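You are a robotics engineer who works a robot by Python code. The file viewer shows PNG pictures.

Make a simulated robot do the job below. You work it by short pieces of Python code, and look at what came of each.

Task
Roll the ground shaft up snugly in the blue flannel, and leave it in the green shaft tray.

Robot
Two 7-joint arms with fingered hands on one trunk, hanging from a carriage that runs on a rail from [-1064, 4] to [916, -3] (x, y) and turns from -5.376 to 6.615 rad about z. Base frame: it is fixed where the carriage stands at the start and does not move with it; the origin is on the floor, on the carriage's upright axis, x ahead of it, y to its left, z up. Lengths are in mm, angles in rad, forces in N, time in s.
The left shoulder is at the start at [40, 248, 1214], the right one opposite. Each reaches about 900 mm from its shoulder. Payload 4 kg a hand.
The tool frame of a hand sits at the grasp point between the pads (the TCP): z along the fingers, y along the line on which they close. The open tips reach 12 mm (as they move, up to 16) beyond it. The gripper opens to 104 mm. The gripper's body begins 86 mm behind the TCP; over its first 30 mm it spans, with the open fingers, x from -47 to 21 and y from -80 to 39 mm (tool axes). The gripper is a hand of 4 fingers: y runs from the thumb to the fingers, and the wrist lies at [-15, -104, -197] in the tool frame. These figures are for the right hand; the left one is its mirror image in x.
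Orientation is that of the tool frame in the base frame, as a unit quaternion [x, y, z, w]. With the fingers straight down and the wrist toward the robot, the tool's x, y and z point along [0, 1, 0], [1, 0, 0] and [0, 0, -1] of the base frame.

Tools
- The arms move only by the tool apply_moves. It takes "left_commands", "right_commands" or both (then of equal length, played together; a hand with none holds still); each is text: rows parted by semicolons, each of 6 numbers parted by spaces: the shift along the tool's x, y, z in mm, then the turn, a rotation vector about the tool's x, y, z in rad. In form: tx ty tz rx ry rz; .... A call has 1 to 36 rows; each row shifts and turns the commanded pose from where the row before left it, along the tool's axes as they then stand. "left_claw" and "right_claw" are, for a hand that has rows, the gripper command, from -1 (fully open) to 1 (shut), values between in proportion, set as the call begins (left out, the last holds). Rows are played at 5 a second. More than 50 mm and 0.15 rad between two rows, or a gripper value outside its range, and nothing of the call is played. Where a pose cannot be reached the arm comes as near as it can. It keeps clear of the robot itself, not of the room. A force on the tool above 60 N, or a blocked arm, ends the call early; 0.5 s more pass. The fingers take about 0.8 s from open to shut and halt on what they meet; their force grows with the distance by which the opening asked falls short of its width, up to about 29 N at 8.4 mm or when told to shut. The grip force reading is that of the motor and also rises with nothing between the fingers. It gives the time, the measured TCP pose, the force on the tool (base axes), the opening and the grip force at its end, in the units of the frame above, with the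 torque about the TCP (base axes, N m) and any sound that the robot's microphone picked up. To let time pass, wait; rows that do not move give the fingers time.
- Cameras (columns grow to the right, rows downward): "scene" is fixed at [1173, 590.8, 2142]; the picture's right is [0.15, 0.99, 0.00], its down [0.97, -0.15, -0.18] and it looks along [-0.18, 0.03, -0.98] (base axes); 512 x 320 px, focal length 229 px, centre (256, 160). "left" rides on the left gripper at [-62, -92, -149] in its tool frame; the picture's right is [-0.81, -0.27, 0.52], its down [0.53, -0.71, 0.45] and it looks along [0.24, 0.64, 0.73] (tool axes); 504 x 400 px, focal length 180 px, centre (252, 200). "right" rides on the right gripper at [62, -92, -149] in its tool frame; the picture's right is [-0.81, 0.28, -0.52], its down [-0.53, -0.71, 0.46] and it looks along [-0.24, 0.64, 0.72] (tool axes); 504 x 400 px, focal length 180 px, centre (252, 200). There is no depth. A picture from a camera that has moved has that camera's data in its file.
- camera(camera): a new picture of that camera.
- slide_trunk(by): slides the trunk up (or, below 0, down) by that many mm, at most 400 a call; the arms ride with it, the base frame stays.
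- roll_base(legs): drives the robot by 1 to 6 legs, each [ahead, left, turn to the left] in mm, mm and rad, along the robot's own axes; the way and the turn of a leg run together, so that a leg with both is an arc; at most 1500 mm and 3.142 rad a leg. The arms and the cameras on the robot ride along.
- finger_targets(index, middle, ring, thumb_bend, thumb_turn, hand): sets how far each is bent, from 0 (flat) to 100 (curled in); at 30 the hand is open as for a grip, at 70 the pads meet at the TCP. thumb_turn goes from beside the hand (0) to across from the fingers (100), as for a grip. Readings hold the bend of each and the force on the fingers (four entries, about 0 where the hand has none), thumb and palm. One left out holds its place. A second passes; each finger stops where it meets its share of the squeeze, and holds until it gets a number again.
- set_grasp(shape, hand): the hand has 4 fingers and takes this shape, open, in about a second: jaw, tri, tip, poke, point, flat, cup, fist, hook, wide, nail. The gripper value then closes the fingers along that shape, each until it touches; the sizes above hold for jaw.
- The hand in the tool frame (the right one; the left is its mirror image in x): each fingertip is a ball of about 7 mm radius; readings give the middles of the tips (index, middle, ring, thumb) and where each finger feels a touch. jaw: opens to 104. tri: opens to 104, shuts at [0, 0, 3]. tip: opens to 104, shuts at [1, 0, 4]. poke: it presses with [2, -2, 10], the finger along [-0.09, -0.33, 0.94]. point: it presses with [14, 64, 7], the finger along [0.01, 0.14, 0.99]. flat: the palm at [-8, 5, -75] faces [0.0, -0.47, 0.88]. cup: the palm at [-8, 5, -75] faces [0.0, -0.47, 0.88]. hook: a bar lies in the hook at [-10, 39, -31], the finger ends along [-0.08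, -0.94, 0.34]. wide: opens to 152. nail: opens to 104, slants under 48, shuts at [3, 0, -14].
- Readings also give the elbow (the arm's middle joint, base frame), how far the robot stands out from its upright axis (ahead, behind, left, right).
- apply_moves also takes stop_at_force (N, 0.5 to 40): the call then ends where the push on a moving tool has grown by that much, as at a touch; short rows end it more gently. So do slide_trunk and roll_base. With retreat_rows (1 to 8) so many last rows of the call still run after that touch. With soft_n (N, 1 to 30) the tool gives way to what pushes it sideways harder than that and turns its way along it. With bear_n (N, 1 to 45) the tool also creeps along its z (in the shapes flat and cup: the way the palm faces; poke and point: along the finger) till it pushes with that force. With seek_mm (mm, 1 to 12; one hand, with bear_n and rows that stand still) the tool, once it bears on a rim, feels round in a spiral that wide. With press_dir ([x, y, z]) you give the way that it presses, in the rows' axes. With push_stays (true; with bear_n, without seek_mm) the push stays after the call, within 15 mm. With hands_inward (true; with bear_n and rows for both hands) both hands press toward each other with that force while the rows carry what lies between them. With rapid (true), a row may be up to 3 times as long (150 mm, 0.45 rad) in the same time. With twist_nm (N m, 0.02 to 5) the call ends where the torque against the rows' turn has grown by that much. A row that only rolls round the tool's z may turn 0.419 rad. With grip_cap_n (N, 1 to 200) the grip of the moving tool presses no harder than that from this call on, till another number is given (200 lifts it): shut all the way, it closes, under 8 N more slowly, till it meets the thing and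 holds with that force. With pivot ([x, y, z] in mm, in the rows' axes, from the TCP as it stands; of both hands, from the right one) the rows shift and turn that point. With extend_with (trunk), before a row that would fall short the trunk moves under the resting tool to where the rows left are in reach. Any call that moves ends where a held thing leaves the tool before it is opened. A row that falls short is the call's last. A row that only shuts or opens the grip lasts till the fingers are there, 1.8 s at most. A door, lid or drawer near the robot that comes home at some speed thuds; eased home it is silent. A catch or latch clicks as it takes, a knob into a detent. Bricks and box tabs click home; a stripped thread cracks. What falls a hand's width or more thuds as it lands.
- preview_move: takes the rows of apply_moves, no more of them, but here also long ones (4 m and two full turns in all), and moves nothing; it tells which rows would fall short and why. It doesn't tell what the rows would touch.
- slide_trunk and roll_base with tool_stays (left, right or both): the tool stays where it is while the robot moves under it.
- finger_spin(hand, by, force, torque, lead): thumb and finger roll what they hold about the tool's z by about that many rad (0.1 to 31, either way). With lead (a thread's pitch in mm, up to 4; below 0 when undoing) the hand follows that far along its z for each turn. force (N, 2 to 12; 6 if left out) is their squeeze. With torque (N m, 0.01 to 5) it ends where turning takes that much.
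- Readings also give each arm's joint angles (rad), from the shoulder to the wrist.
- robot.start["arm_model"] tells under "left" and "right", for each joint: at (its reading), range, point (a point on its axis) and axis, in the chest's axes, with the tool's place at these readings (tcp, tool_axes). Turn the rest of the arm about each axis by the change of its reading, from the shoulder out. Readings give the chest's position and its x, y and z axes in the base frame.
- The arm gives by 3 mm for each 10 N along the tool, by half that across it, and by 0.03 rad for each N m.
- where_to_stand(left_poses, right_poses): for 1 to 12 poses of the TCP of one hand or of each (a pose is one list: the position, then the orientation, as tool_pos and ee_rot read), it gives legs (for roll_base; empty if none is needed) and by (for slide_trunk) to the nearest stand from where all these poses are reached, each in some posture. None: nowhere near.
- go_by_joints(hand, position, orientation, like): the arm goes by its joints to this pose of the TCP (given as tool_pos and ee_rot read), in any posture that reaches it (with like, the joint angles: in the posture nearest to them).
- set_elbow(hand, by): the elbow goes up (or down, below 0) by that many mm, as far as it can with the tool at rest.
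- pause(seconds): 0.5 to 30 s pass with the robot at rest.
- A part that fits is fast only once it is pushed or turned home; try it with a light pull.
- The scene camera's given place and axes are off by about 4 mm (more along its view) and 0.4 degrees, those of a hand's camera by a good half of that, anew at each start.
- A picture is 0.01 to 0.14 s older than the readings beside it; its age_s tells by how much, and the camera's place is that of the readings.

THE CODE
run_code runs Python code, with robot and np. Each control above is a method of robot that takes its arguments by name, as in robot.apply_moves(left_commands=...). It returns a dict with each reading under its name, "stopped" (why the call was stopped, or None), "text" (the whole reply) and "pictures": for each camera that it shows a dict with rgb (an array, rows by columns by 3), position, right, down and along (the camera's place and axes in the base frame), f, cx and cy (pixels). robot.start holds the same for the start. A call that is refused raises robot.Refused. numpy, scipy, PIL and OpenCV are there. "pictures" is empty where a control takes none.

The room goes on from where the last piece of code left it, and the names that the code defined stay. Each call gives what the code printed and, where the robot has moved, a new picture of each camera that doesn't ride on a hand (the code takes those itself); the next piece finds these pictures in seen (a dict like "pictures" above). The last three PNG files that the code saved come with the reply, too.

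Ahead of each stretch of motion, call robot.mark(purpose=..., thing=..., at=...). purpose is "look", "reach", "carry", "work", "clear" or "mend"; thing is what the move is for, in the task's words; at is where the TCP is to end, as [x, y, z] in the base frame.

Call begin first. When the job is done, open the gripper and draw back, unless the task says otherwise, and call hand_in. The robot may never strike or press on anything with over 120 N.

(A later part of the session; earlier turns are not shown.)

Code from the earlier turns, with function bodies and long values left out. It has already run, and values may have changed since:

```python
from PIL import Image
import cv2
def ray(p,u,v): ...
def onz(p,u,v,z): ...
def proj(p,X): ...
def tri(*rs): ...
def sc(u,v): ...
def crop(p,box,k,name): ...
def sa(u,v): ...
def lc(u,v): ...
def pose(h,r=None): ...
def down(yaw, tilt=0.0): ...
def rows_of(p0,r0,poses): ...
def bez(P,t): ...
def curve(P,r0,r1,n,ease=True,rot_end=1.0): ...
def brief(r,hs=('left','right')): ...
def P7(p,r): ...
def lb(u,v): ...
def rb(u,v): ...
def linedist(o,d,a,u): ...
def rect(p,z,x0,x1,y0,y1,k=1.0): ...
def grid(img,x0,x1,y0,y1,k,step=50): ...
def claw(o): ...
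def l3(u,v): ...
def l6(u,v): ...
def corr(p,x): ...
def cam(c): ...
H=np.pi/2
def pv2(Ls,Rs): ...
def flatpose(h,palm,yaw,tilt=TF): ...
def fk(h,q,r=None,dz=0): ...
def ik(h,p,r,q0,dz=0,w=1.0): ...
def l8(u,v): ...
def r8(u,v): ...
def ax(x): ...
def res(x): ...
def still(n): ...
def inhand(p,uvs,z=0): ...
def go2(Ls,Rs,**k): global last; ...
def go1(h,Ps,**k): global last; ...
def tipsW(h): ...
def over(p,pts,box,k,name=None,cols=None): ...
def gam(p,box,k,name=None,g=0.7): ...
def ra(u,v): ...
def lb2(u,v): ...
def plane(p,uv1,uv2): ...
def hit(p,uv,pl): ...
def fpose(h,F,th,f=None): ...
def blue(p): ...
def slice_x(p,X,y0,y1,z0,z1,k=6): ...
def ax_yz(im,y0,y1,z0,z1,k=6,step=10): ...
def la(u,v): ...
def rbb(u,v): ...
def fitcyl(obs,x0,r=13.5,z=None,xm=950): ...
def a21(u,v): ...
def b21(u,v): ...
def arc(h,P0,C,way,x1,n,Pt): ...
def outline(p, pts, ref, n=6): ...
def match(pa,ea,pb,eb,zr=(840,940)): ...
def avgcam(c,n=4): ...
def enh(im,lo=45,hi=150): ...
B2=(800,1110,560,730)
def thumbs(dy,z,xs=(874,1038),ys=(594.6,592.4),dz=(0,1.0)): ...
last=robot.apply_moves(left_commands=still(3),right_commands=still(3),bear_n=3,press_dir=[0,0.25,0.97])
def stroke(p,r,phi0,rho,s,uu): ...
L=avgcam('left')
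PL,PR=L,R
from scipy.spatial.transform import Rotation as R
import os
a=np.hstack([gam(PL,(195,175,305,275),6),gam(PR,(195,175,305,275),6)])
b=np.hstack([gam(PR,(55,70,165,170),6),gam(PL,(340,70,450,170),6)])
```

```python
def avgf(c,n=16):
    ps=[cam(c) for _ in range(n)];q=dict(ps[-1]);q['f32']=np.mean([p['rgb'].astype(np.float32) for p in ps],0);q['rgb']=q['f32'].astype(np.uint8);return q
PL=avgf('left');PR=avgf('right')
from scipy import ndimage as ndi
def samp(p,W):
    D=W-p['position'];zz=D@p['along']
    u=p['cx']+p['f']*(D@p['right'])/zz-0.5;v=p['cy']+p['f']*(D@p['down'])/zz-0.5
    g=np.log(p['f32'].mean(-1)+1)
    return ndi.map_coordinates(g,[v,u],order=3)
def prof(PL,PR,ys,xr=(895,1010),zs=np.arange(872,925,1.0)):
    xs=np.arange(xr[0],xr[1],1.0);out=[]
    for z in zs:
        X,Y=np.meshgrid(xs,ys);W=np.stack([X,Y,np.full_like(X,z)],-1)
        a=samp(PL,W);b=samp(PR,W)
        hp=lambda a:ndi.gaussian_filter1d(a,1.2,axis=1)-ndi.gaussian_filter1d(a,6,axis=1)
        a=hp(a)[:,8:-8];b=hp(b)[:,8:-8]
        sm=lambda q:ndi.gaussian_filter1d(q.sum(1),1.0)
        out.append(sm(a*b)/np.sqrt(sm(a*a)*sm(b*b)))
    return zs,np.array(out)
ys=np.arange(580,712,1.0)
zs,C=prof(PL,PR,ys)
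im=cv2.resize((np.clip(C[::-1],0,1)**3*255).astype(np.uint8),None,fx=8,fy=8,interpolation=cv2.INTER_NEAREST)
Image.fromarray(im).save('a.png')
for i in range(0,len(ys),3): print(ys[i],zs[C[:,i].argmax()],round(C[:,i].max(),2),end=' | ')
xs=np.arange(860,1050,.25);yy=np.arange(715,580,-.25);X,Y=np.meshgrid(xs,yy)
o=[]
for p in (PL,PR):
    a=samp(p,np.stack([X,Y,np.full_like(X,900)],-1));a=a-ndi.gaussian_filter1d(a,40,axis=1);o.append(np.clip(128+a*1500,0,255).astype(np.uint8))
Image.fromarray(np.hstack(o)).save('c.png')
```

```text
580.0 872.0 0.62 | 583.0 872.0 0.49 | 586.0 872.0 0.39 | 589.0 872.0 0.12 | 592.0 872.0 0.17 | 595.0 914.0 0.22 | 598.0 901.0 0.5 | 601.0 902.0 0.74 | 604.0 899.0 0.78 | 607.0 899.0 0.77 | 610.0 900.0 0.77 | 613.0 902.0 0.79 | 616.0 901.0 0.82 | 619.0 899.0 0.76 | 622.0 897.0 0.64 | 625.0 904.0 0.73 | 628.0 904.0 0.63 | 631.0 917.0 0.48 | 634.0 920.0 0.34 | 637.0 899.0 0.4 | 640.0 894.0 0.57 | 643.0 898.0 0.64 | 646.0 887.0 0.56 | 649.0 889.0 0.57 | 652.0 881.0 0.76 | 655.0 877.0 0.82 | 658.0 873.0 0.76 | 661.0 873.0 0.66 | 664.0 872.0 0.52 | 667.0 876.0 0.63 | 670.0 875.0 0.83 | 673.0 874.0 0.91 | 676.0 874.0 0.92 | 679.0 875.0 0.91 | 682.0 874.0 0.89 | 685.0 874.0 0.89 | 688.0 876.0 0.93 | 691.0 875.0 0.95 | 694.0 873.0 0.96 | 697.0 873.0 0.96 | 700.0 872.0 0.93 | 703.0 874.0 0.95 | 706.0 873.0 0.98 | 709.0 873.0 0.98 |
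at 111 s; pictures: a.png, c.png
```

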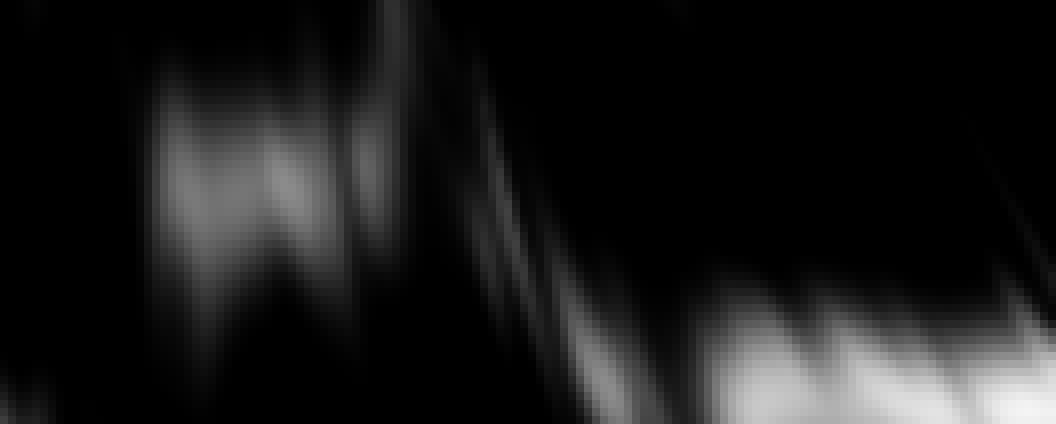

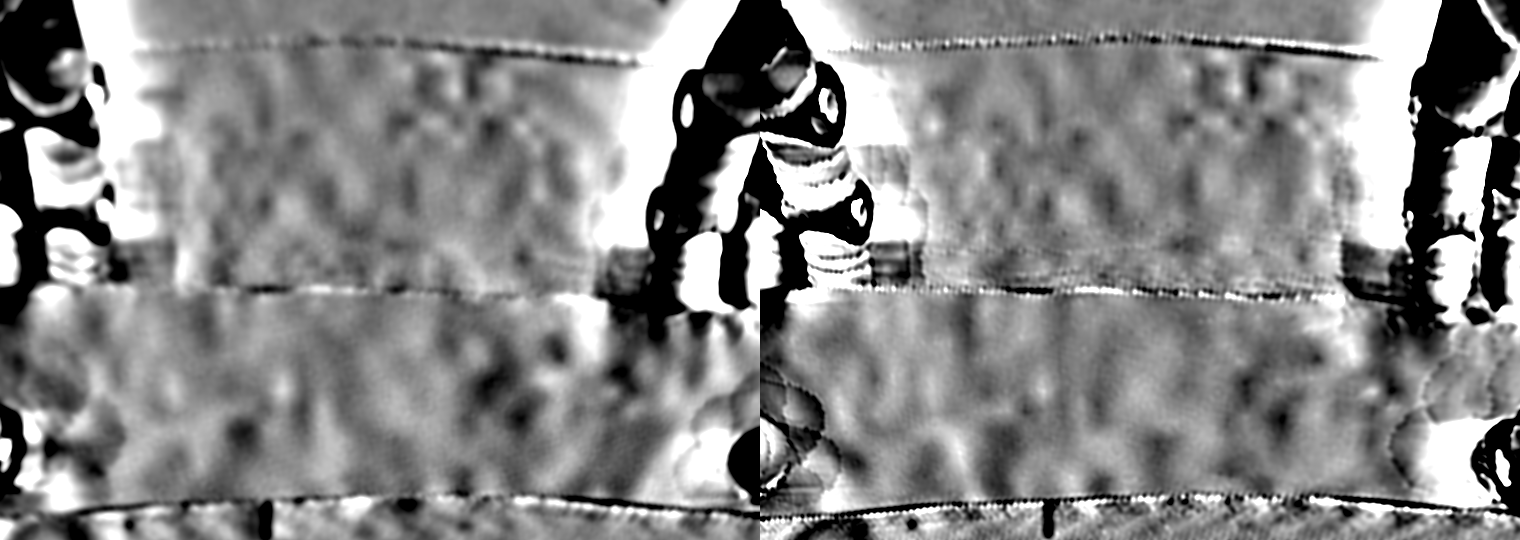

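```python
fL=[2.5,23.6,3.8];fR=[-2.5,24.3,4.1];TH=-0.42
def fc(h):
    t=tipsW(h);return (t[0]+t[1])/2
print(fc('left'),fc('right'))
def path2(Lp,Rp,th=None):
    th=[TH]*len(Lp) if th is None else th
    return [fpose('left',q,t,fL) for q,t in zip(Lp,th)],[fpose('right',q,t,fR) for q,t in zip(Rp,th)]
xl,xr=873.5,1037.5
Lp=[(xl,655,907),(xl,656,917),(xl,646,925),(xl,631,924),(xl,623,918)]
Rp=[(xr,650,908),(xr,650,917),(xr,643,925),(xr,630,925),(xr,622,919)]
Ls,Rs=path2(Lp,Rp)
pl,rl=pose('left');pr,rr=pose('right');print(pv2(Ls,Rs))
robot.mark(purpose='mend',thing='blue flannel',at=[float(v) for v in Rs[-1][0]])
go2(Ls,Rs);brief(last)
PD=[0,float(np.sin(-TH)),float(np.cos(TH))]
last=robot.apply_moves(left_commands=still(5),right_commands=still(5),bear_n=3,press_dir=PD);brief(last);print(last['text'][:400])
print(fc('left'),fc('right'))
def view(name='a.png',z=890,B=None):
    global PL,PR
    B=B or B2
    PL=avgcam('left');PR=avgcam('right')
    Image.fromarray(np.vstack([grid(enh(rect(p,z,*B,4)),*B,4,20) for p in (PL,PR)])).save(name)
view()
```

```text
[873.6 648.9 905.5] [1037.4  646.4  905.9]
every row is in reach
left fingertips at the last pose, as now bent (base frame): [[883.0, 623.0, 917.0], [866.0, 624.0, 917.0], [850.0, 627.0, 921.0], [874.0, 579.0, 938.0]]
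right fingertips at the last pose, as now bent (base frame): [[1029.0, 622.0, 919.0], [1046.0, 623.0, 919.0], [1062.0, 627.0, 922.0], [1038.0, 578.0, 940.0]]
t 112.7 stopped None
left pos [875.3, 602.7, 930.6] q [0.035, 0.978, -0.206, -0.007] F [-0.8, -0.4, 0.1] T [-0.05, 0.01, 0.0] open 33.7 grip 0.0
   bend [57.0, 57.0, 57.0, 57.0, 100.0] ff [0.1, 0.1, 0.0, 0.1, 0.1, 0.1] tips [[-6.3, 23.5, 3.9], [11.3, 23.7, 3.7], [27.3, 24.2, 0.2], [-0.7, -24.4, 2.8]]
   joints [1.061, 0.187, -0.92, 1.25, 0.742, -1.684, 0.707] elbow [625.1, 330.9, 1070.4]
right pos [1035.0, 600.2, 932.2] q [-0.028, 0.978, -0.208, 0.003] F [-0.2, 0.3, -0.5] T [0.0, -0.03, -0.01] open 32.3 grip 0.0
   bend [57.0, 57.0, 57.0, 58.0, 100.0] ff [0.1, 0.0, 0.0, 0.0, 0.0, 0.0] tips [[5.7, 24.2, 4.4], [-10.5, 24.5, 3.7], [-26.6, 24.4, -0.3], [0.8, -25.4, 3.7]]
   joints [1.157, 0.435, -1.091, 1.346, 0.993, -1.578, 0.689] elbow [1272.0, 315.9, 1104.4]
t 114.2 stopped None
left pos [876.5, 602.0, 926.6] q [0.035, 0.978, -0.206, -0.007] F [-0.7, -1.1, 2.0] T [0.09, 0.01, -0.02] open 33.8 grip 0.0
   bend [58.0, 58.0, 57.0, 57.0, 100.0] ff [0.1, 0.0, 0.0, 0.0, 0.1, 0.0] tips [[-6.3, 22.8, 4.2], [11.1, 24.6, 2.8], [27.3, 24.2, 0.2], [-0.7, -24.4, 2.8]]
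   joints [1.056, 0.187, -0.923, 1.244, 0.738, -1.674, 0.703] elbow [627.6, 334.0, 1070.5]
right pos [1034.5, 602.1, 927.2] q [-0.029, 0.978, -0.208, 0.003] F [-0.1, -0.1, 0.9] T [0.05, -0.01, 0.02] open 32.3 grip 0.0
   bend [58.0, 57.0, 57.0, 58.0, 100.0] ff [0.1, 0.1, 0.0, 0.1, 0.0, 0.0] tips [[5.5, 22.5, 3.7], [-10.5, 24.5, 3.7], [-26.6, 24.4, -0.3], [0.8, -25.4, 3.7]]
   joints [1.148, 0.433, -1.094, 1.34, 0.988, -1.567, 0.688] elbow [1269.4, 317.7, 1099.6]
clock: 114.2
left_tool_pos: [876.5, 602.0, 926.6]
left_ee_rot: [0.035, 0.978, -0.206, -0.007]
left_wrist_force: [-0.7, -1.1, 2.0]
left_mean force: [-0.18, 0.15, 0.89]
left_wrist_torque: [0.09, 0.01, -0.02]
left_opening: 33.8
left_grip_force: 0.0
left_shape: jaw
left_bend: [58.0, 58.0, 57.0, 57.0, 100.0]
left_finger forces: [0.1, 0.0, 0.0, 0.0, 0.1, 0.0]
left_fingertips: [[-6.3, 22.8, 4.2], [11.1, 
[875.6 622.4 913.8] [1035.8  622.2  914.2]
at 116 s; pictures: scene, a.png
```

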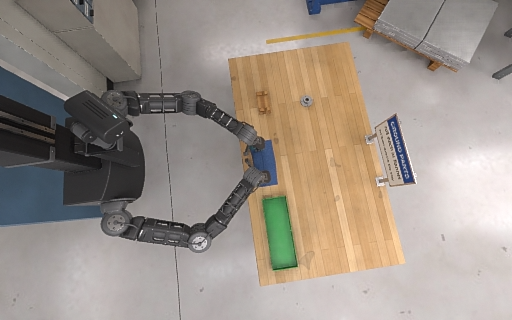

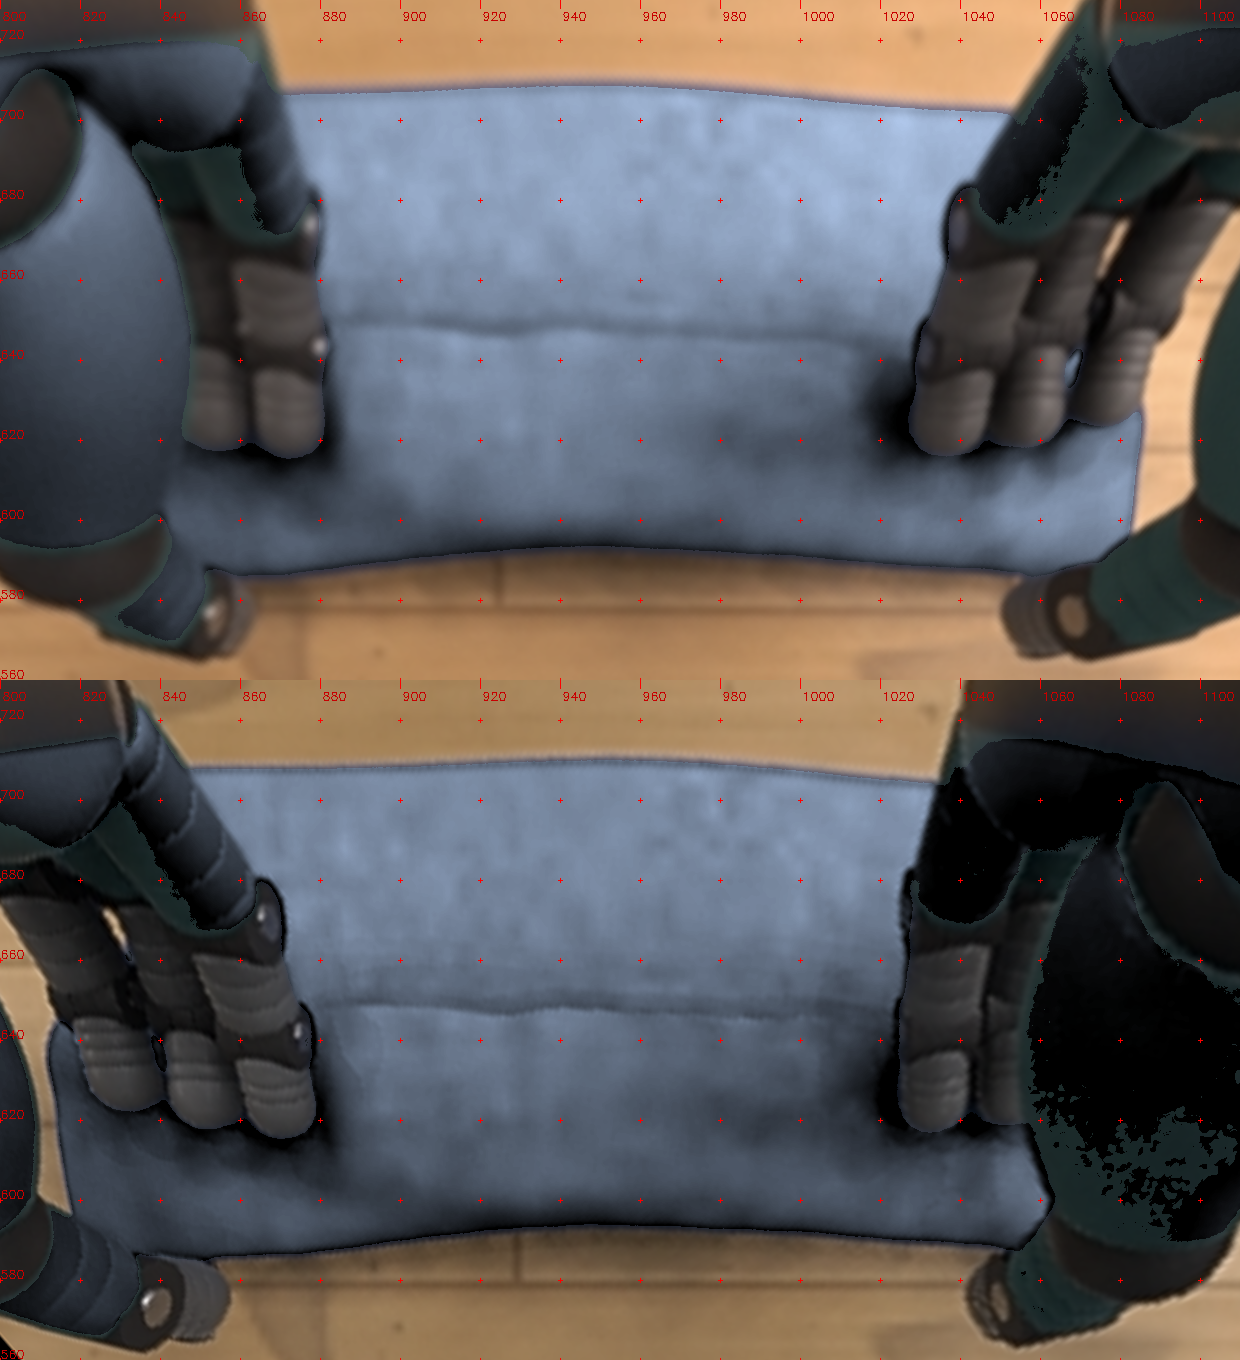

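```python
last=robot.pause(seconds=0.8)
print(last['left_mean force'],last['right_mean force'],fc('left'),fc('right'))
print(tipsW('left'),tipsW('right'));print(PL['position'],PR['position'])
print([l for l in last['text'].split('\n') if 'touch' in l])
a=np.hstack([gam(PL,(195,165,325,275),5),gam(PR,(175,165,305,275),5)])
b=np.hstack([gam(PR,(45,60,175,170),5),gam(PL,(330,60,460,170),5)])
Image.fromarray(np.vstack([a,b])).save('a.png')
```

```text
[-1.12, -1.02, 4.39] [-0.19, -0.61, 2.04] [874.5 623.  913.6] [1035.1  623.1  914.5]
[[883.3 622.9 913.3]
 [865.7 623.2 913.8]
 [850.4 626.6 917.2]
 [875.1 579.1 934.2]] [[1026.5  622.5  914.8]
 [1043.7  623.7  914.2]
 [1059.7  626.2  917.8]
 [1035.2  577.6  934.6]]
[ 932.8  567.1 1101.4] [ 977.3  572.8 1100.8]
['left_touch: [-, [8.2, 29.7, 9.5], -, -]']
at 117 s; pictures: scene, a.png
```

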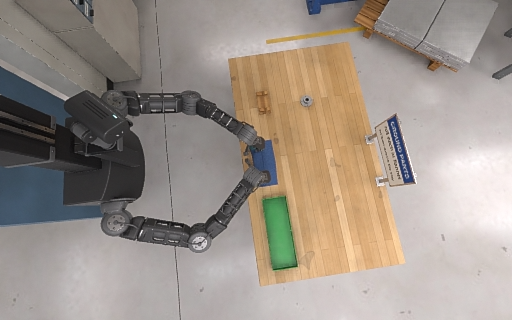

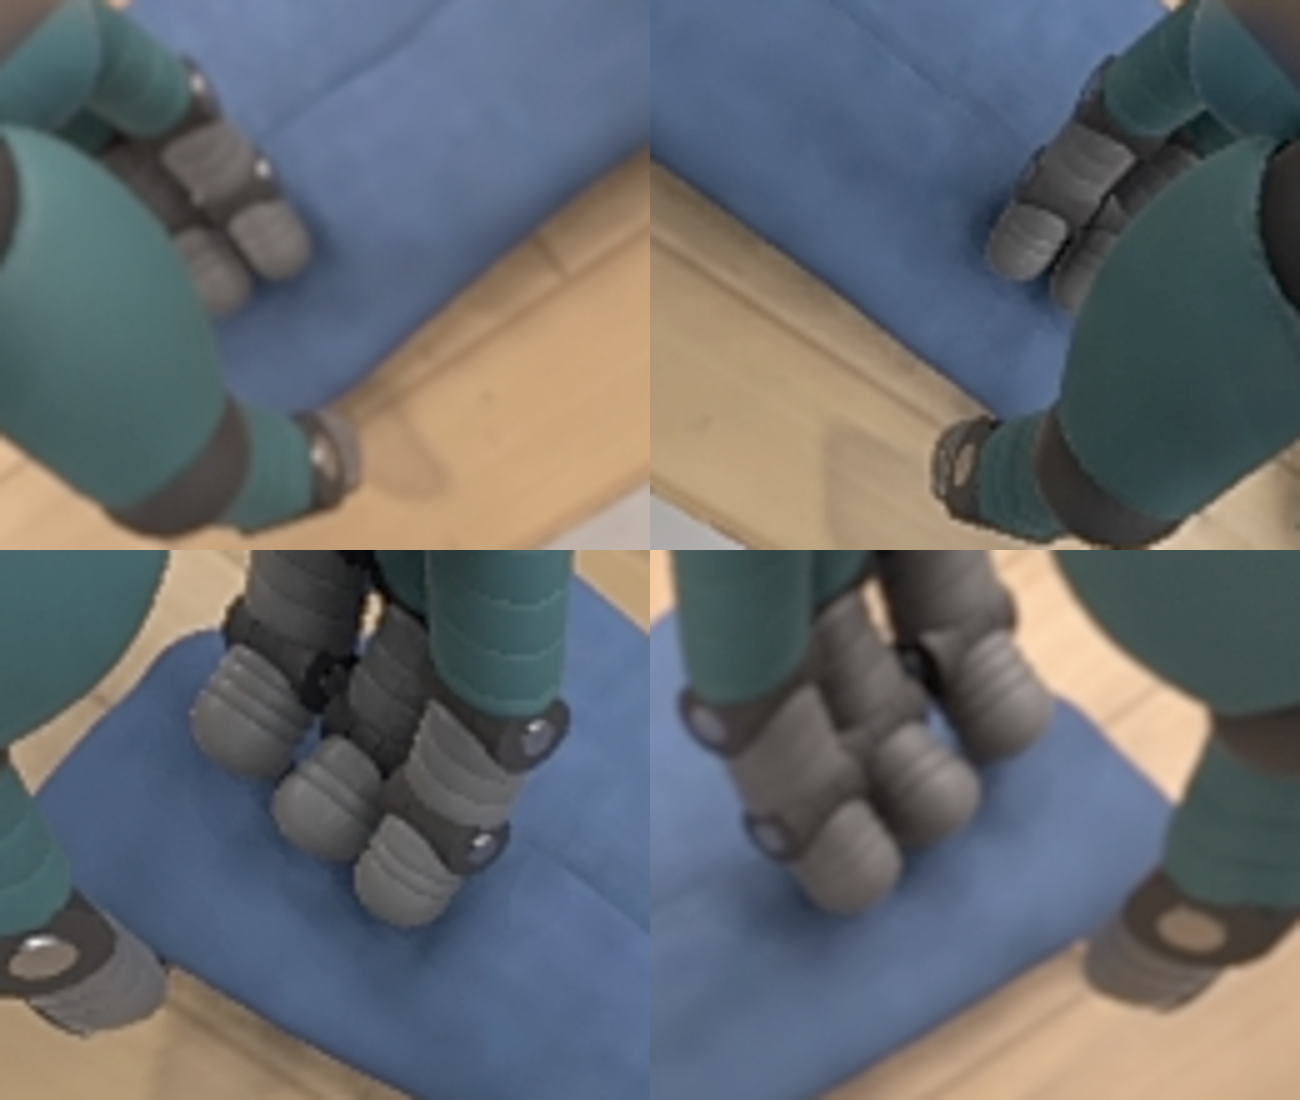

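```python
def rel(h,D):
    p,r=pose(h);return [(p+np.array(d,float),r) for d in D]
ph=np.radians(np.linspace(-21,28,7));ph0=ph[0]
D=[(0,22.5*(a-ph0)+22.5*(np.sin(a)-np.sin(ph0)),22.5*(np.cos(a)-np.cos(ph0))) for a in ph[1:]]
print(np.round(D,1))
Ls=rel('left',D);Rs=rel('right',D)
robot.mark(purpose='work',thing='blue flannel',at=[float(v) for v in Rs[-1][0]])
go2(Ls,Rs,bear_n=3.5,press_dir=PD);brief(last);print(fc('left'),fc('right'));print([l for l in last['text'].split('\n') if 'touch' in l])
view()
print(PL['position'],PR['position'])
```

```text
[[ 0.   6.3  0.9]
 [ 0.  12.6  1.4]
 [ 0.  19.1  1.5]
 [ 0.  25.4  1. ]
 [ 0.  31.7  0.2]
 [ 0.  37.9 -1.1]]
t 118.3 stopped None
left pos [874.4, 639.7, 924.6] q [0.034, 0.978, -0.207, -0.007] F [0.3, 0.2, -0.3] T [-0.02, 0.03, -0.01] open 33.7 grip 0.1
   bend [56.0, 57.0, 57.0, 57.0, 100.0] ff [0.0, 0.0, 0.0, 0.0, 0.0, 0.1] tips [[-6.0, 25.4, 4.0], [11.8, 23.4, 4.2], [27.3, 24.2, 0.2], [-0.7, -24.4, 2.8]]
   joints [1.131, 0.106, -0.916, 1.014, 0.735, -1.599, 0.607] elbow [650.5, 340.1, 1092.2]
right pos [1035.3, 639.3, 926.5] q [-0.031, 0.978, -0.208, 0.004] F [0.4, 0.3, -0.4] T [-0.02, 0.04, 0.0] open 33.7 grip 0.1
   bend [57.0, 57.0, 57.0, 57.0, 100.0] ff [0.0, 0.0, 0.0, 0.0, 0.0, 0.1] tips [[6.7, 24.1, 3.3], [-10.5, 24.5, 3.7], [-26.6, 24.4, -0.3], [0.8, -25.4, 3.7]]
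   joints [1.199, 0.335, -1.093, 1.121, 0.981, -1.52, 0.585] elbow [1241.7, 330.8, 1112.0]
[872.9 660.5 911. ] [1035.8  660.1  913.4]
[]
[ 933.6  605.9 1099.4] [ 976.9  610.7 1098.3]
at 118 s; pictures: scene, a.png
```

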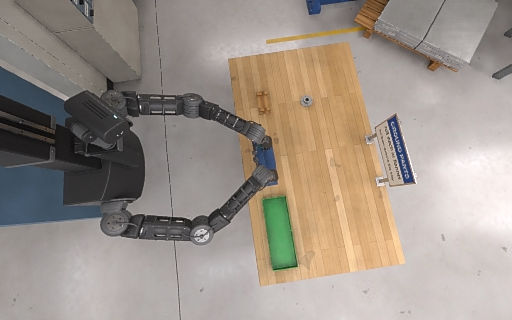

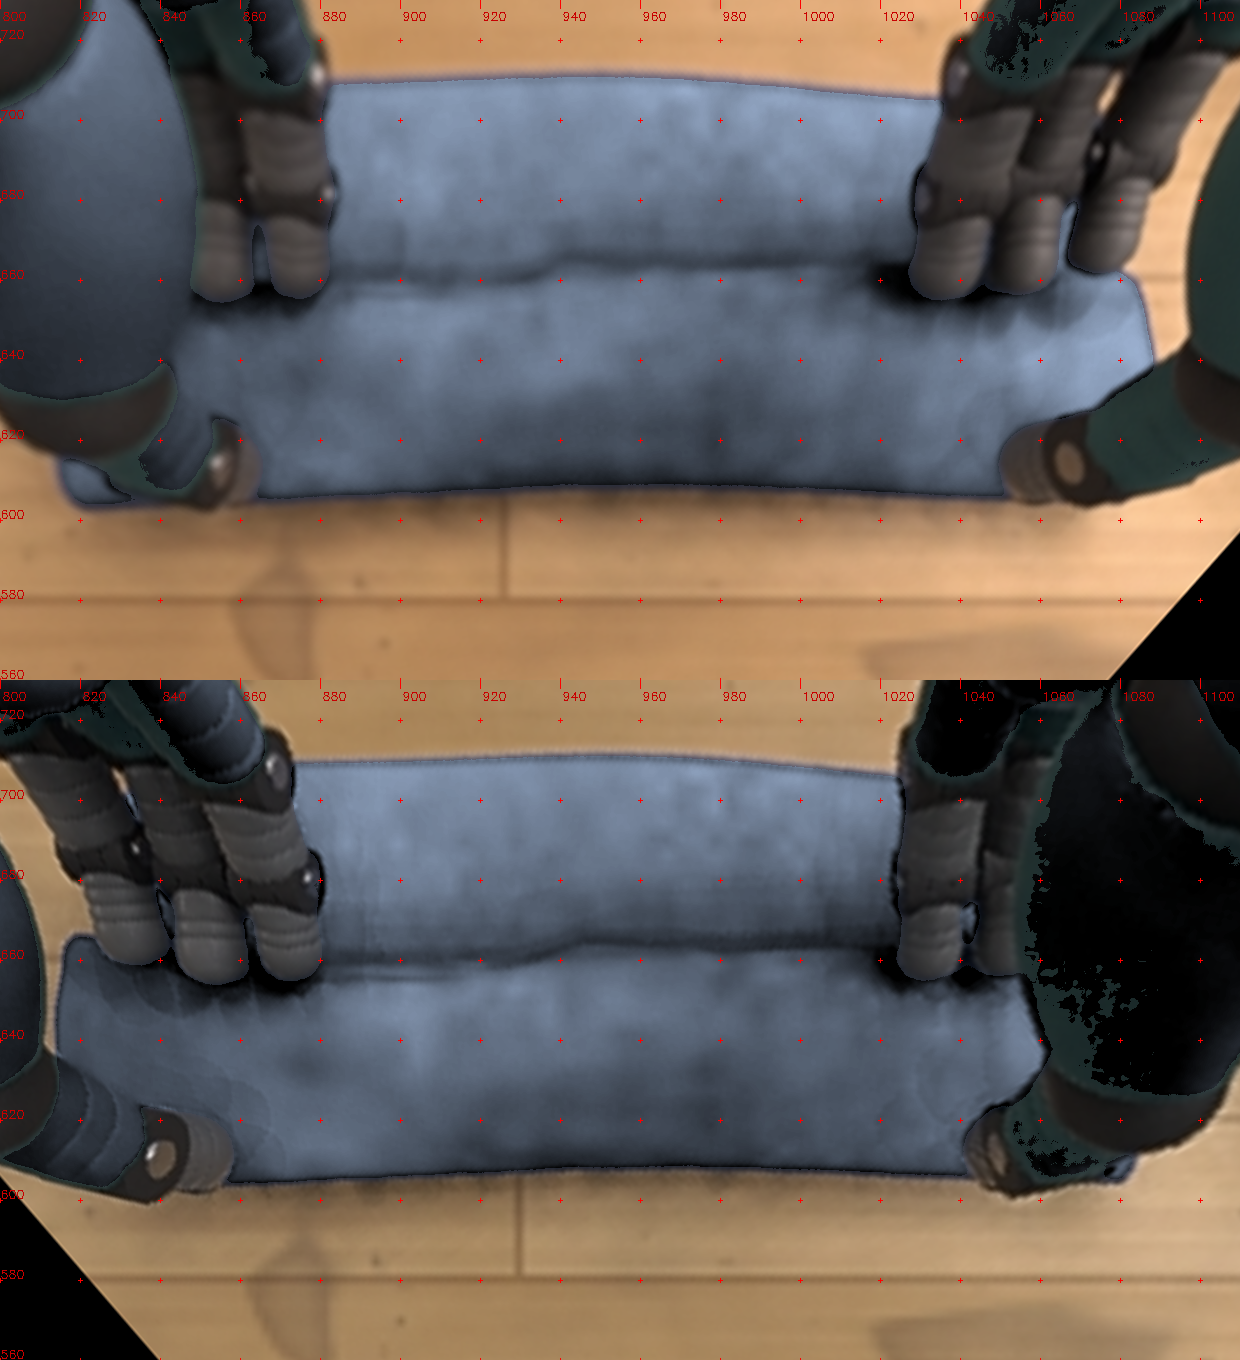

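```python
PL=avgf('left',12);PR=avgf('right',12)
xs=np.arange(820,1100,.2);yy=np.arange(690,595,-.2);X,Y=np.meshgrid(xs,yy)
o=[]
for p in (PL,PR):
    a=samp(p,np.stack([X,Y,np.full_like(X,890)],-1));m=np.median(a[:,400:1000]);g=np.clip(150+(a-m)*420,0,255).astype(np.uint8)
    o.append(grid(np.dstack([g]*3),820,1100,595,690,5,20))
Image.fromarray(np.vstack(o)).save('a.png')
ys=np.arange(600,712,1.0);zs,C=prof(PL,PR,ys)
for i in range(0,len(ys),3): print(ys[i],zs[C[:,i].argmax()],round(C[:,i].max(),2),end=' | ')
```

```text
600.0 872.0 0.27 | 603.0 880.0 0.29 | 606.0 890.0 0.48 | 609.0 885.0 0.48 | 612.0 896.0 0.56 | 615.0 893.0 0.35 | 618.0 895.0 0.47 | 621.0 899.0 0.61 | 624.0 900.0 0.6 | 627.0 903.0 0.63 | 630.0 902.0 0.77 | 633.0 899.0 0.8 | 636.0 899.0 0.84 | 639.0 902.0 0.78 | 642.0 905.0 0.69 | 645.0 902.0 0.54 | 648.0 901.0 0.39 | 651.0 900.0 0.52 | 654.0 894.0 0.67 | 657.0 887.0 0.6 | 660.0 888.0 0.55 | 663.0 879.0 0.38 | 666.0 873.0 0.31 | 669.0 881.0 0.63 | 672.0 874.0 0.86 | 675.0 873.0 0.9 | 678.0 876.0 0.87 | 681.0 874.0 0.83 | 684.0 874.0 0.8 | 687.0 873.0 0.84 | 690.0 875.0 0.88 | 693.0 872.0 0.91 | 696.0 874.0 0.92 | 699.0 872.0 0.88 | 702.0 876.0 0.89 | 705.0 874.0 0.95 | 708.0 873.0 0.95 | 711.0 872.0 0.94 |
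at 118 s; pictures: a.png
```

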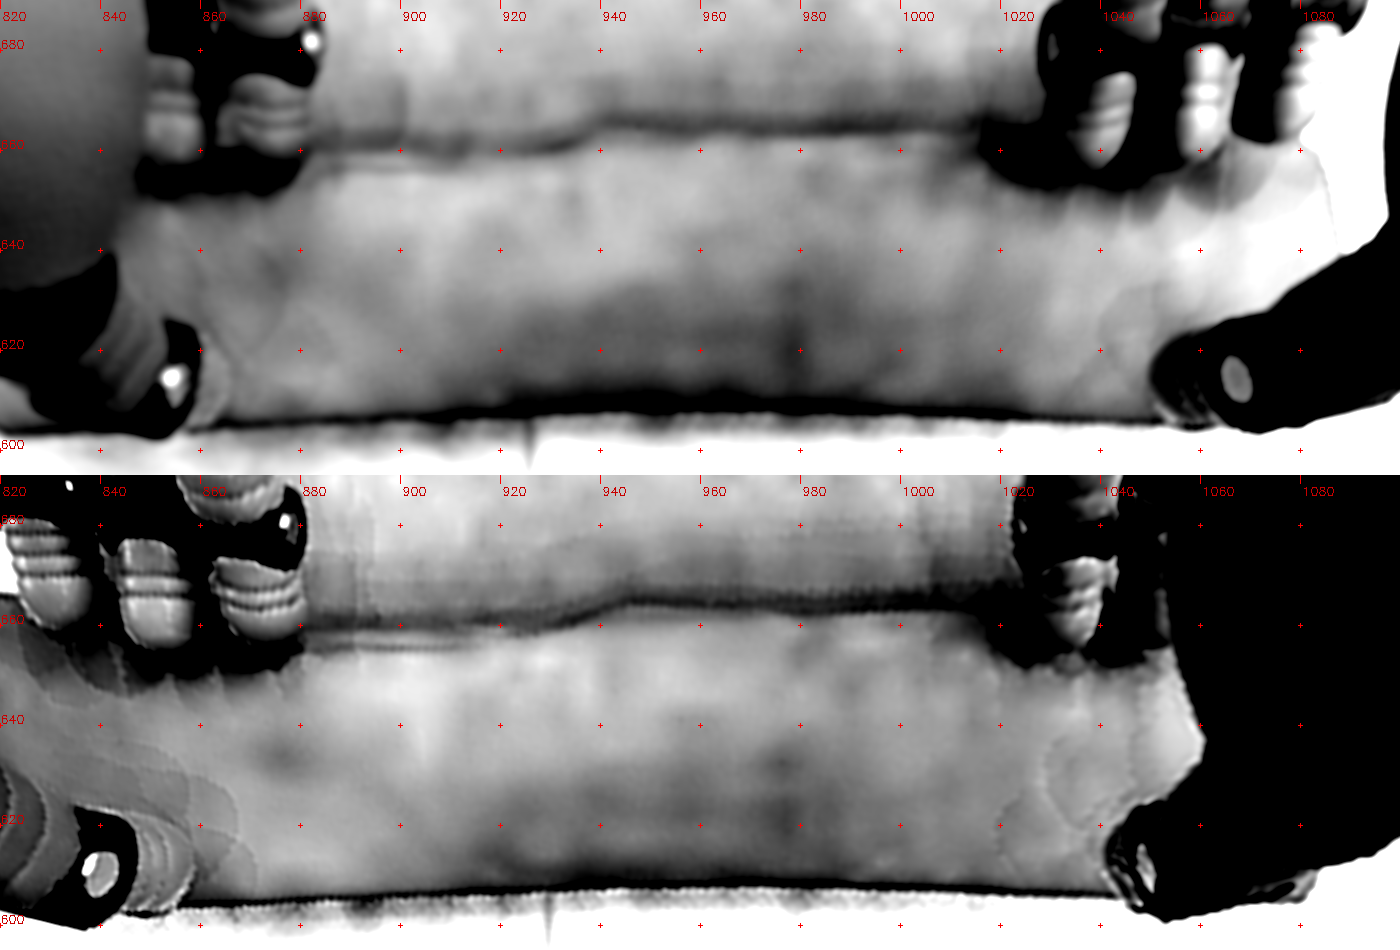

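```python
fL=[2.5,31.0,4.0];fR=[-2.5,31.4,4.1]
xl,xr=873.0,1037.5
n=13
def pull(y0,y1,dz):
    P=[(y0+6,905+dz),(y0+6.5,896+dz),(y0+2.5,893.5+dz)]
    for i in range(1,n+1):
        u=i/n;y=y0+2.5+(y1-y0-2.5)*u;z=893.5+dz+7.5*min(1,max(0,(u-0.1)/0.5));P.append((y,z))
    return P
Lp=[(xl,y,z) for y,z in pull(662.5,613,0)];Rp=[(xr,y,z) for y,z in pull(665,613,1.3)]
Ls,Rs=path2(Lp,Rp)
pl,rl=pose('left');pr,rr=pose('right');print(pv2(Ls,Rs))
robot.mark(purpose='work',thing='blue flannel',at=[float(v) for v in Rs[-1][0]])
go2(Ls,Rs,left_claw=claw(48),right_claw=claw(48));brief(last);print(fc('left'),fc('right'));print([l for l in last['text'].split('\n') if 'touch' in l])
B2=(800,1110,550,720)
view()
print(PL['position'],PR['position'])
```

```text
every row is in reach
left fingertips at the last pose, as now bent (base frame): [[882.0, 607.0, 903.0], [865.0, 607.0, 904.0], [849.0, 610.0, 908.0], [873.0, 562.0, 925.0]]
right fingertips at the last pose, as now bent (base frame): [[1030.0, 606.0, 903.0], [1047.0, 607.0, 903.0], [1063.0, 610.0, 906.0], [1039.0, 562.0, 924.0]]
t 122.0 stopped None
left pos [874.5, 586.7, 918.0] q [0.035, 0.977, -0.209, -0.008] F [0.4, -0.9, 0.7] T [0.01, 0.0, 0.01] open 47.5 grip 0.2
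   bend [51.0, 52.0, 52.0, 52.0, 100.0] ff [0.1, 0.1, 0.0, 0.1, 0.0, 0.0] tips [[-6.3, 31.4, 4.1], [10.1, 30.7, 4.3], [26.6, 30.9, -0.2], [0.5, -31.7, 3.7]]
   joints [1.011, 0.206, -0.913, 1.314, 0.723, -1.696, 0.728] elbow [621.8, 324.6, 1057.8]
right pos [1037.5, 585.8, 916.9] q [-0.029, 0.978, -0.209, 0.007] F [-0.4, 0.1, 0.0] T [-0.01, 0.02, -0.01] open 45.9 grip 0.0
   bend [51.0, 51.0, 51.0, 53.0, 100.0] ff [0.0, 0.1, 0.0, 0.0, 0.0, 0.0] tips [[6.9, 31.6, 3.9], [-10.9, 31.1, 4.3], [-27.2, 31.9, 0.3], [-0.5, -31.4, 2.8]]
   joints [1.105, 0.463, -1.082, 1.414, 0.962, -1.581, 0.717] elbow [1282.8, 309.8, 1090.7]
[874.5 613.4 901.5] [1037.9  612.8  900.3]
[]
[ 934.1  553.5 1092.6] [ 978.4  557.6 1090.6]
at 122 s; pictures: scene, a.png
```

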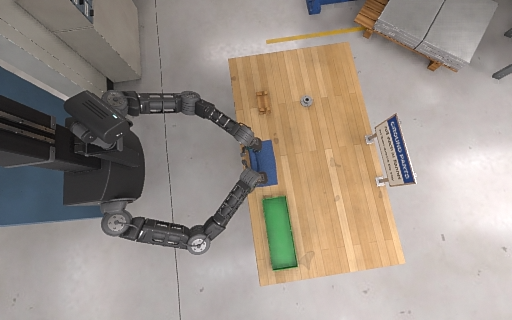

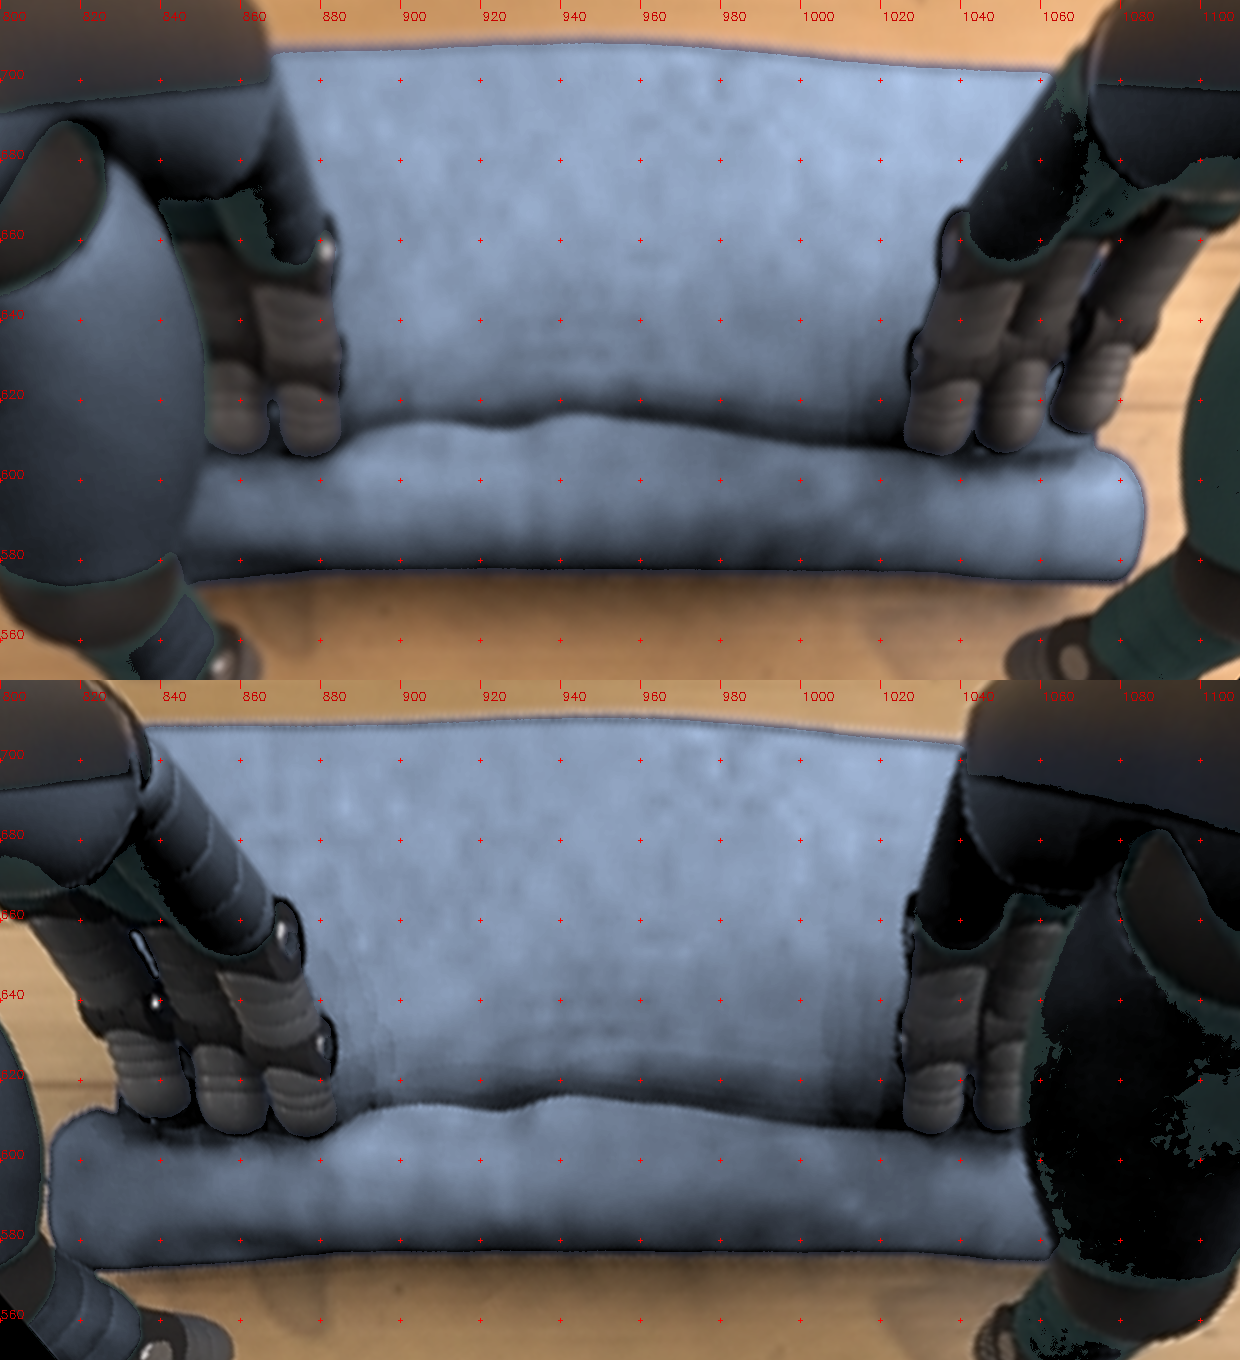

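```python
u=np.linspace(0,1,6)[1:]
Ls=rel('left',[(0,3.2*np.sin(t*H),-12.2*t) for t in u]);Rs=rel('right',[(0,2.8*np.sin(t*H),-10.2*t) for t in u])
robot.mark(purpose='work',thing='blue flannel',at=[float(v) for v in Rs[-1][0]])
go2(Ls,Rs);brief(last);print(fc('left'),fc('right'));print([l for l in last['text'].split('\n') if 'touch' in l])
view()
print(PL['position'],PR['position'])
```

```text
t 123.5 stopped None
left pos [875.4, 589.5, 905.8] q [0.036, 0.977, -0.21, -0.008] F [-0.8, -1.2, -0.2] T [0.0, 0.0, 0.06] open 46.9 grip 0.1
   bend [51.0, 52.0, 52.0, 52.0, 100.0] ff [0.0, 0.0, 0.0, 0.1, 0.0, 0.1] tips [[-6.3, 31.4, 4.1], [10.1, 30.7, 4.3], [26.6, 30.9, -0.2], [0.5, -31.7, 3.7]]
   joints [1.004, 0.197, -0.92, 1.285, 0.714, -1.67, 0.716] elbow [622.9, 322.4, 1056.3]
right pos [1036.9, 588.4, 906.8] q [-0.029, 0.977, -0.209, 0.007] F [-0.3, 0.1, -0.6] T [-0.02, -0.02, -0.01] open 45.9 grip 0.1
   bend [51.0, 51.0, 51.0, 53.0, 100.0] ff [0.0, 0.0, 0.0, 0.0, 0.1, 0.0] tips [[6.9, 31.6, 3.9], [-10.9, 31.1, 4.3], [-27.2, 31.9, 0.3], [-0.5, -31.4, 2.8]]
   joints [1.096, 0.454, -1.087, 1.391, 0.953, -1.562, 0.707] elbow [1278.5, 308.1, 1087.4]
[875.5 616.1 889.2] [1037.3  615.4  890.2]
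[]
[ 934.3  555.7 1080.7] [ 978.8  560.  1079.6]
at 123 s; pictures: scene, a.png
```

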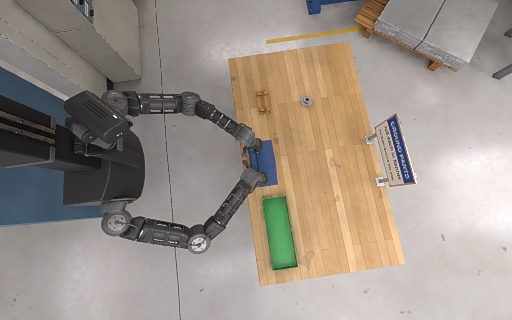

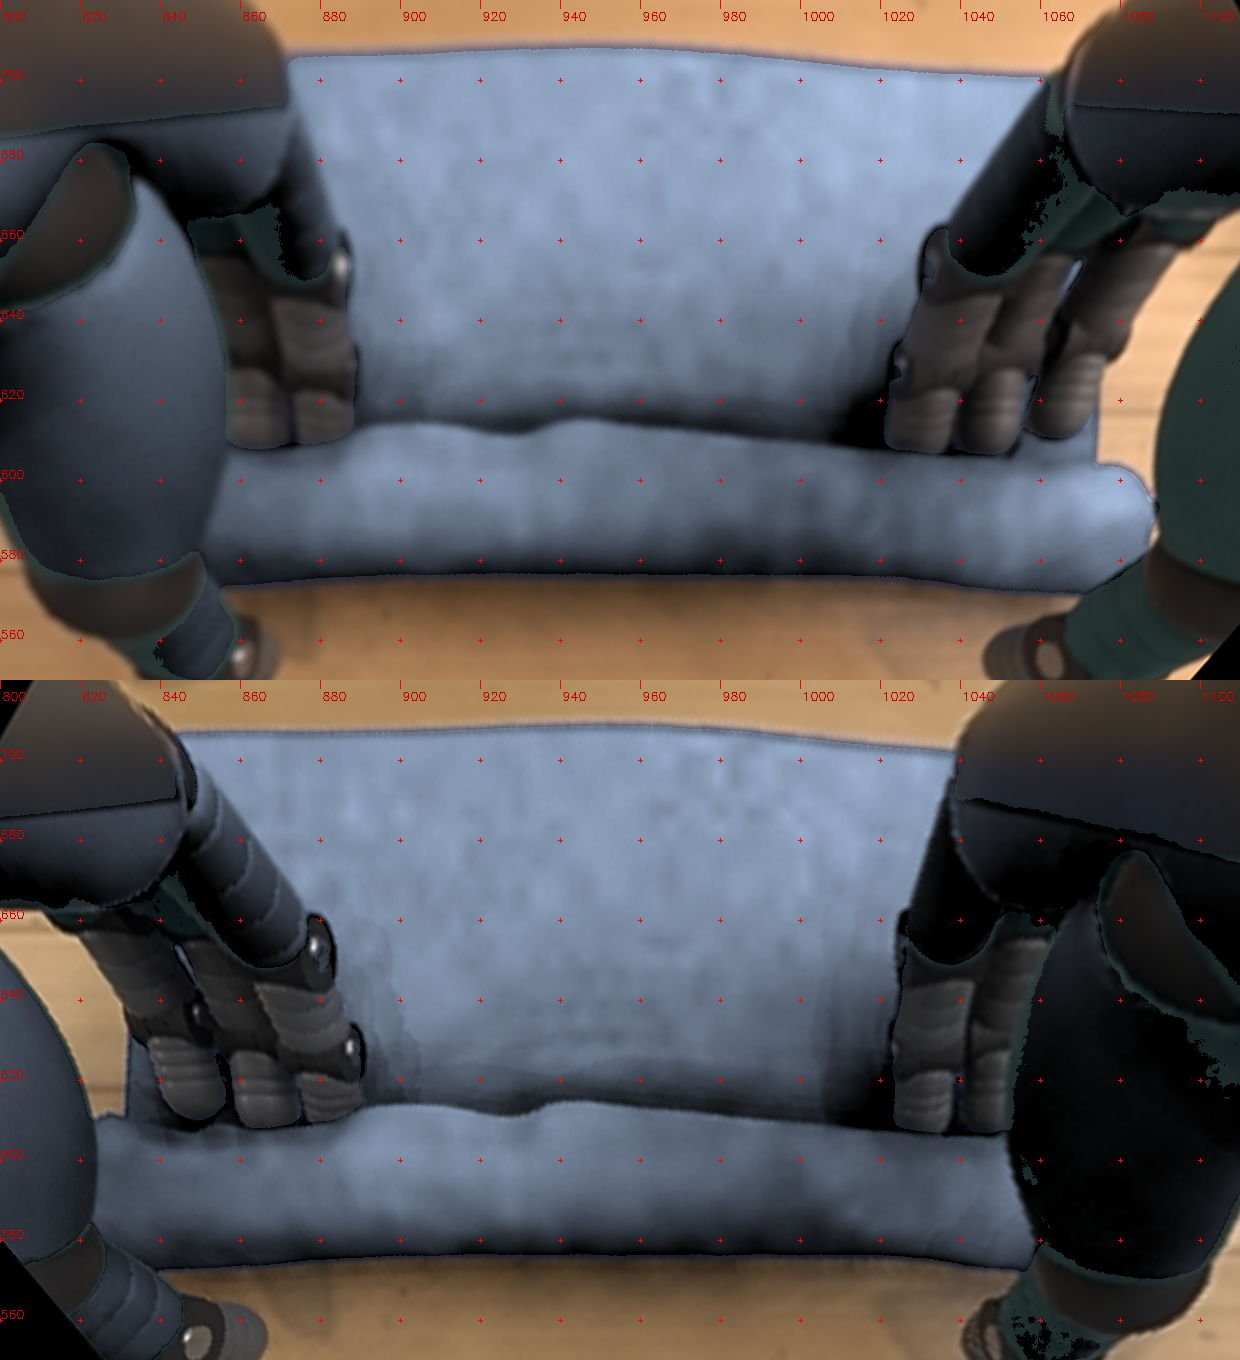

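```python
PL=avgf('left',16);PR=avgf('right',16)
def edge(p,z,xs,y0,y1):
    yy=np.arange(y0,y1,.1);X,Y=np.meshgrid(xs,yy);a=samp(p,np.stack([X,Y,np.full_like(X,z)],-1))
    g=-ndi.gaussian_filter(a,(5,2),order=(1,0));return ndi.gaussian_filter1d(yy[g.argmax(0)],3)
xs=np.arange(892,1005,.5)
for z in (880,885,890,895,900,905):
    eL=edge(PL,z,xs,603,624);eR=edge(PR,z,xs,603,624);d=eL-eR;d=d-np.polyval(np.polyfit(xs,d,1),xs)
    print(z,round(d.std(),3),round(eL[105],1),round(eR[105],1))
ys=np.arange(575,712,1.0);zs,C=prof(PL,PR,ys,zs=np.arange(866,925,1.0))
for i in range(0,len(ys),2): print(ys[i],zs[C[:,i].argmax()],round(C[:,i].max(),2),end=' | ')
a=np.hstack([gam(PL,(215,150,325,250),6),gam(PR,(175,150,285,250),6)])
b=np.hstack([gam(PR,(55,70,165,170),6),gam(PL,(340,70,450,170),6)])
Image.fromarray(np.vstack([a,b])).save('a.png')
```

```text
880 0.456 618.3 617.6
885 0.306 616.7 616.2
890 0.165 615.2 614.8
895 0.231 613.6 613.3
900 0.835 612.0 611.9
905 1.174 610.5 610.4
575.0 899.0 0.33 | 577.0 896.0 0.47 | 579.0 894.0 0.59 | 581.0 892.0 0.38 | 583.0 899.0 0.26 | 585.0 899.0 0.33 | 587.0 897.0 0.42 | 589.0 909.0 0.47 | 591.0 905.0 0.67 | 593.0 903.0 0.65 | 595.0 902.0 0.59 | 597.0 900.0 0.53 | 599.0 897.0 0.48 | 601.0 896.0 0.45 | 603.0 894.0 0.43 | 605.0 892.0 0.35 | 607.0 905.0 0.56 | 609.0 900.0 0.79 | 611.0 895.0 0.89 | 613.0 893.0 0.88 | 615.0 890.0 0.79 | 617.0 887.0 0.64 | 619.0 888.0 0.6 | 621.0 885.0 0.64 | 623.0 881.0 0.71 | 625.0 877.0 0.78 | 627.0 874.0 0.77 | 629.0 878.0 0.72 | 631.0 877.0 0.75 | 633.0 875.0 0.77 | 635.0 876.0 0.82 | 637.0 875.0 0.89 | 639.0 872.0 0.87 | 641.0 876.0 0.85 | 643.0 875.0 0.87 | 645.0 875.0 0.9 | 647.0 874.0 0.93 | 649.0 872.0 0.92 | 651.0 872.0 0.9 | 653.0 871.0 0.85 | 655.0 874.0 0.87 | 657.0 873.0 0.91 | 659.0 873.0 0.93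 | 661.0 874.0 0.95 | 663.0 874.0 0.97 | 665.0 873.0 0.96 | 667.0 872.0 0.94 | 669.0 872.0 0.95 | 671.0 873.0 0.96 | 673.0 873.0 0.97 | 675.0 873.0 0.97 | 677.0 873.0 0.98 | 679.0 873.0 0.98 | 681.0 873.0 0.98 | 683.0 872.0 0.98 | 685.0 872.0 0.98 | 687.0 872.0 0.98 | 689.0 872.0 0.98 | 691.0 871.0 0.98 | 693.0 872.0 0.97 | 695.0 873.0 0.97 | 697.0 873.0 0.97 | 699.0 873.0 0.97 | 701.0 872.0 0.97 | 703.0 874.0 0.96 | 705.0 874.0 0.98 | 707.0 874.0 0.99 | 709.0 874.0 0.99 | 711.0 874.0 0.98 |
at 123 s; pictures: a.png
```

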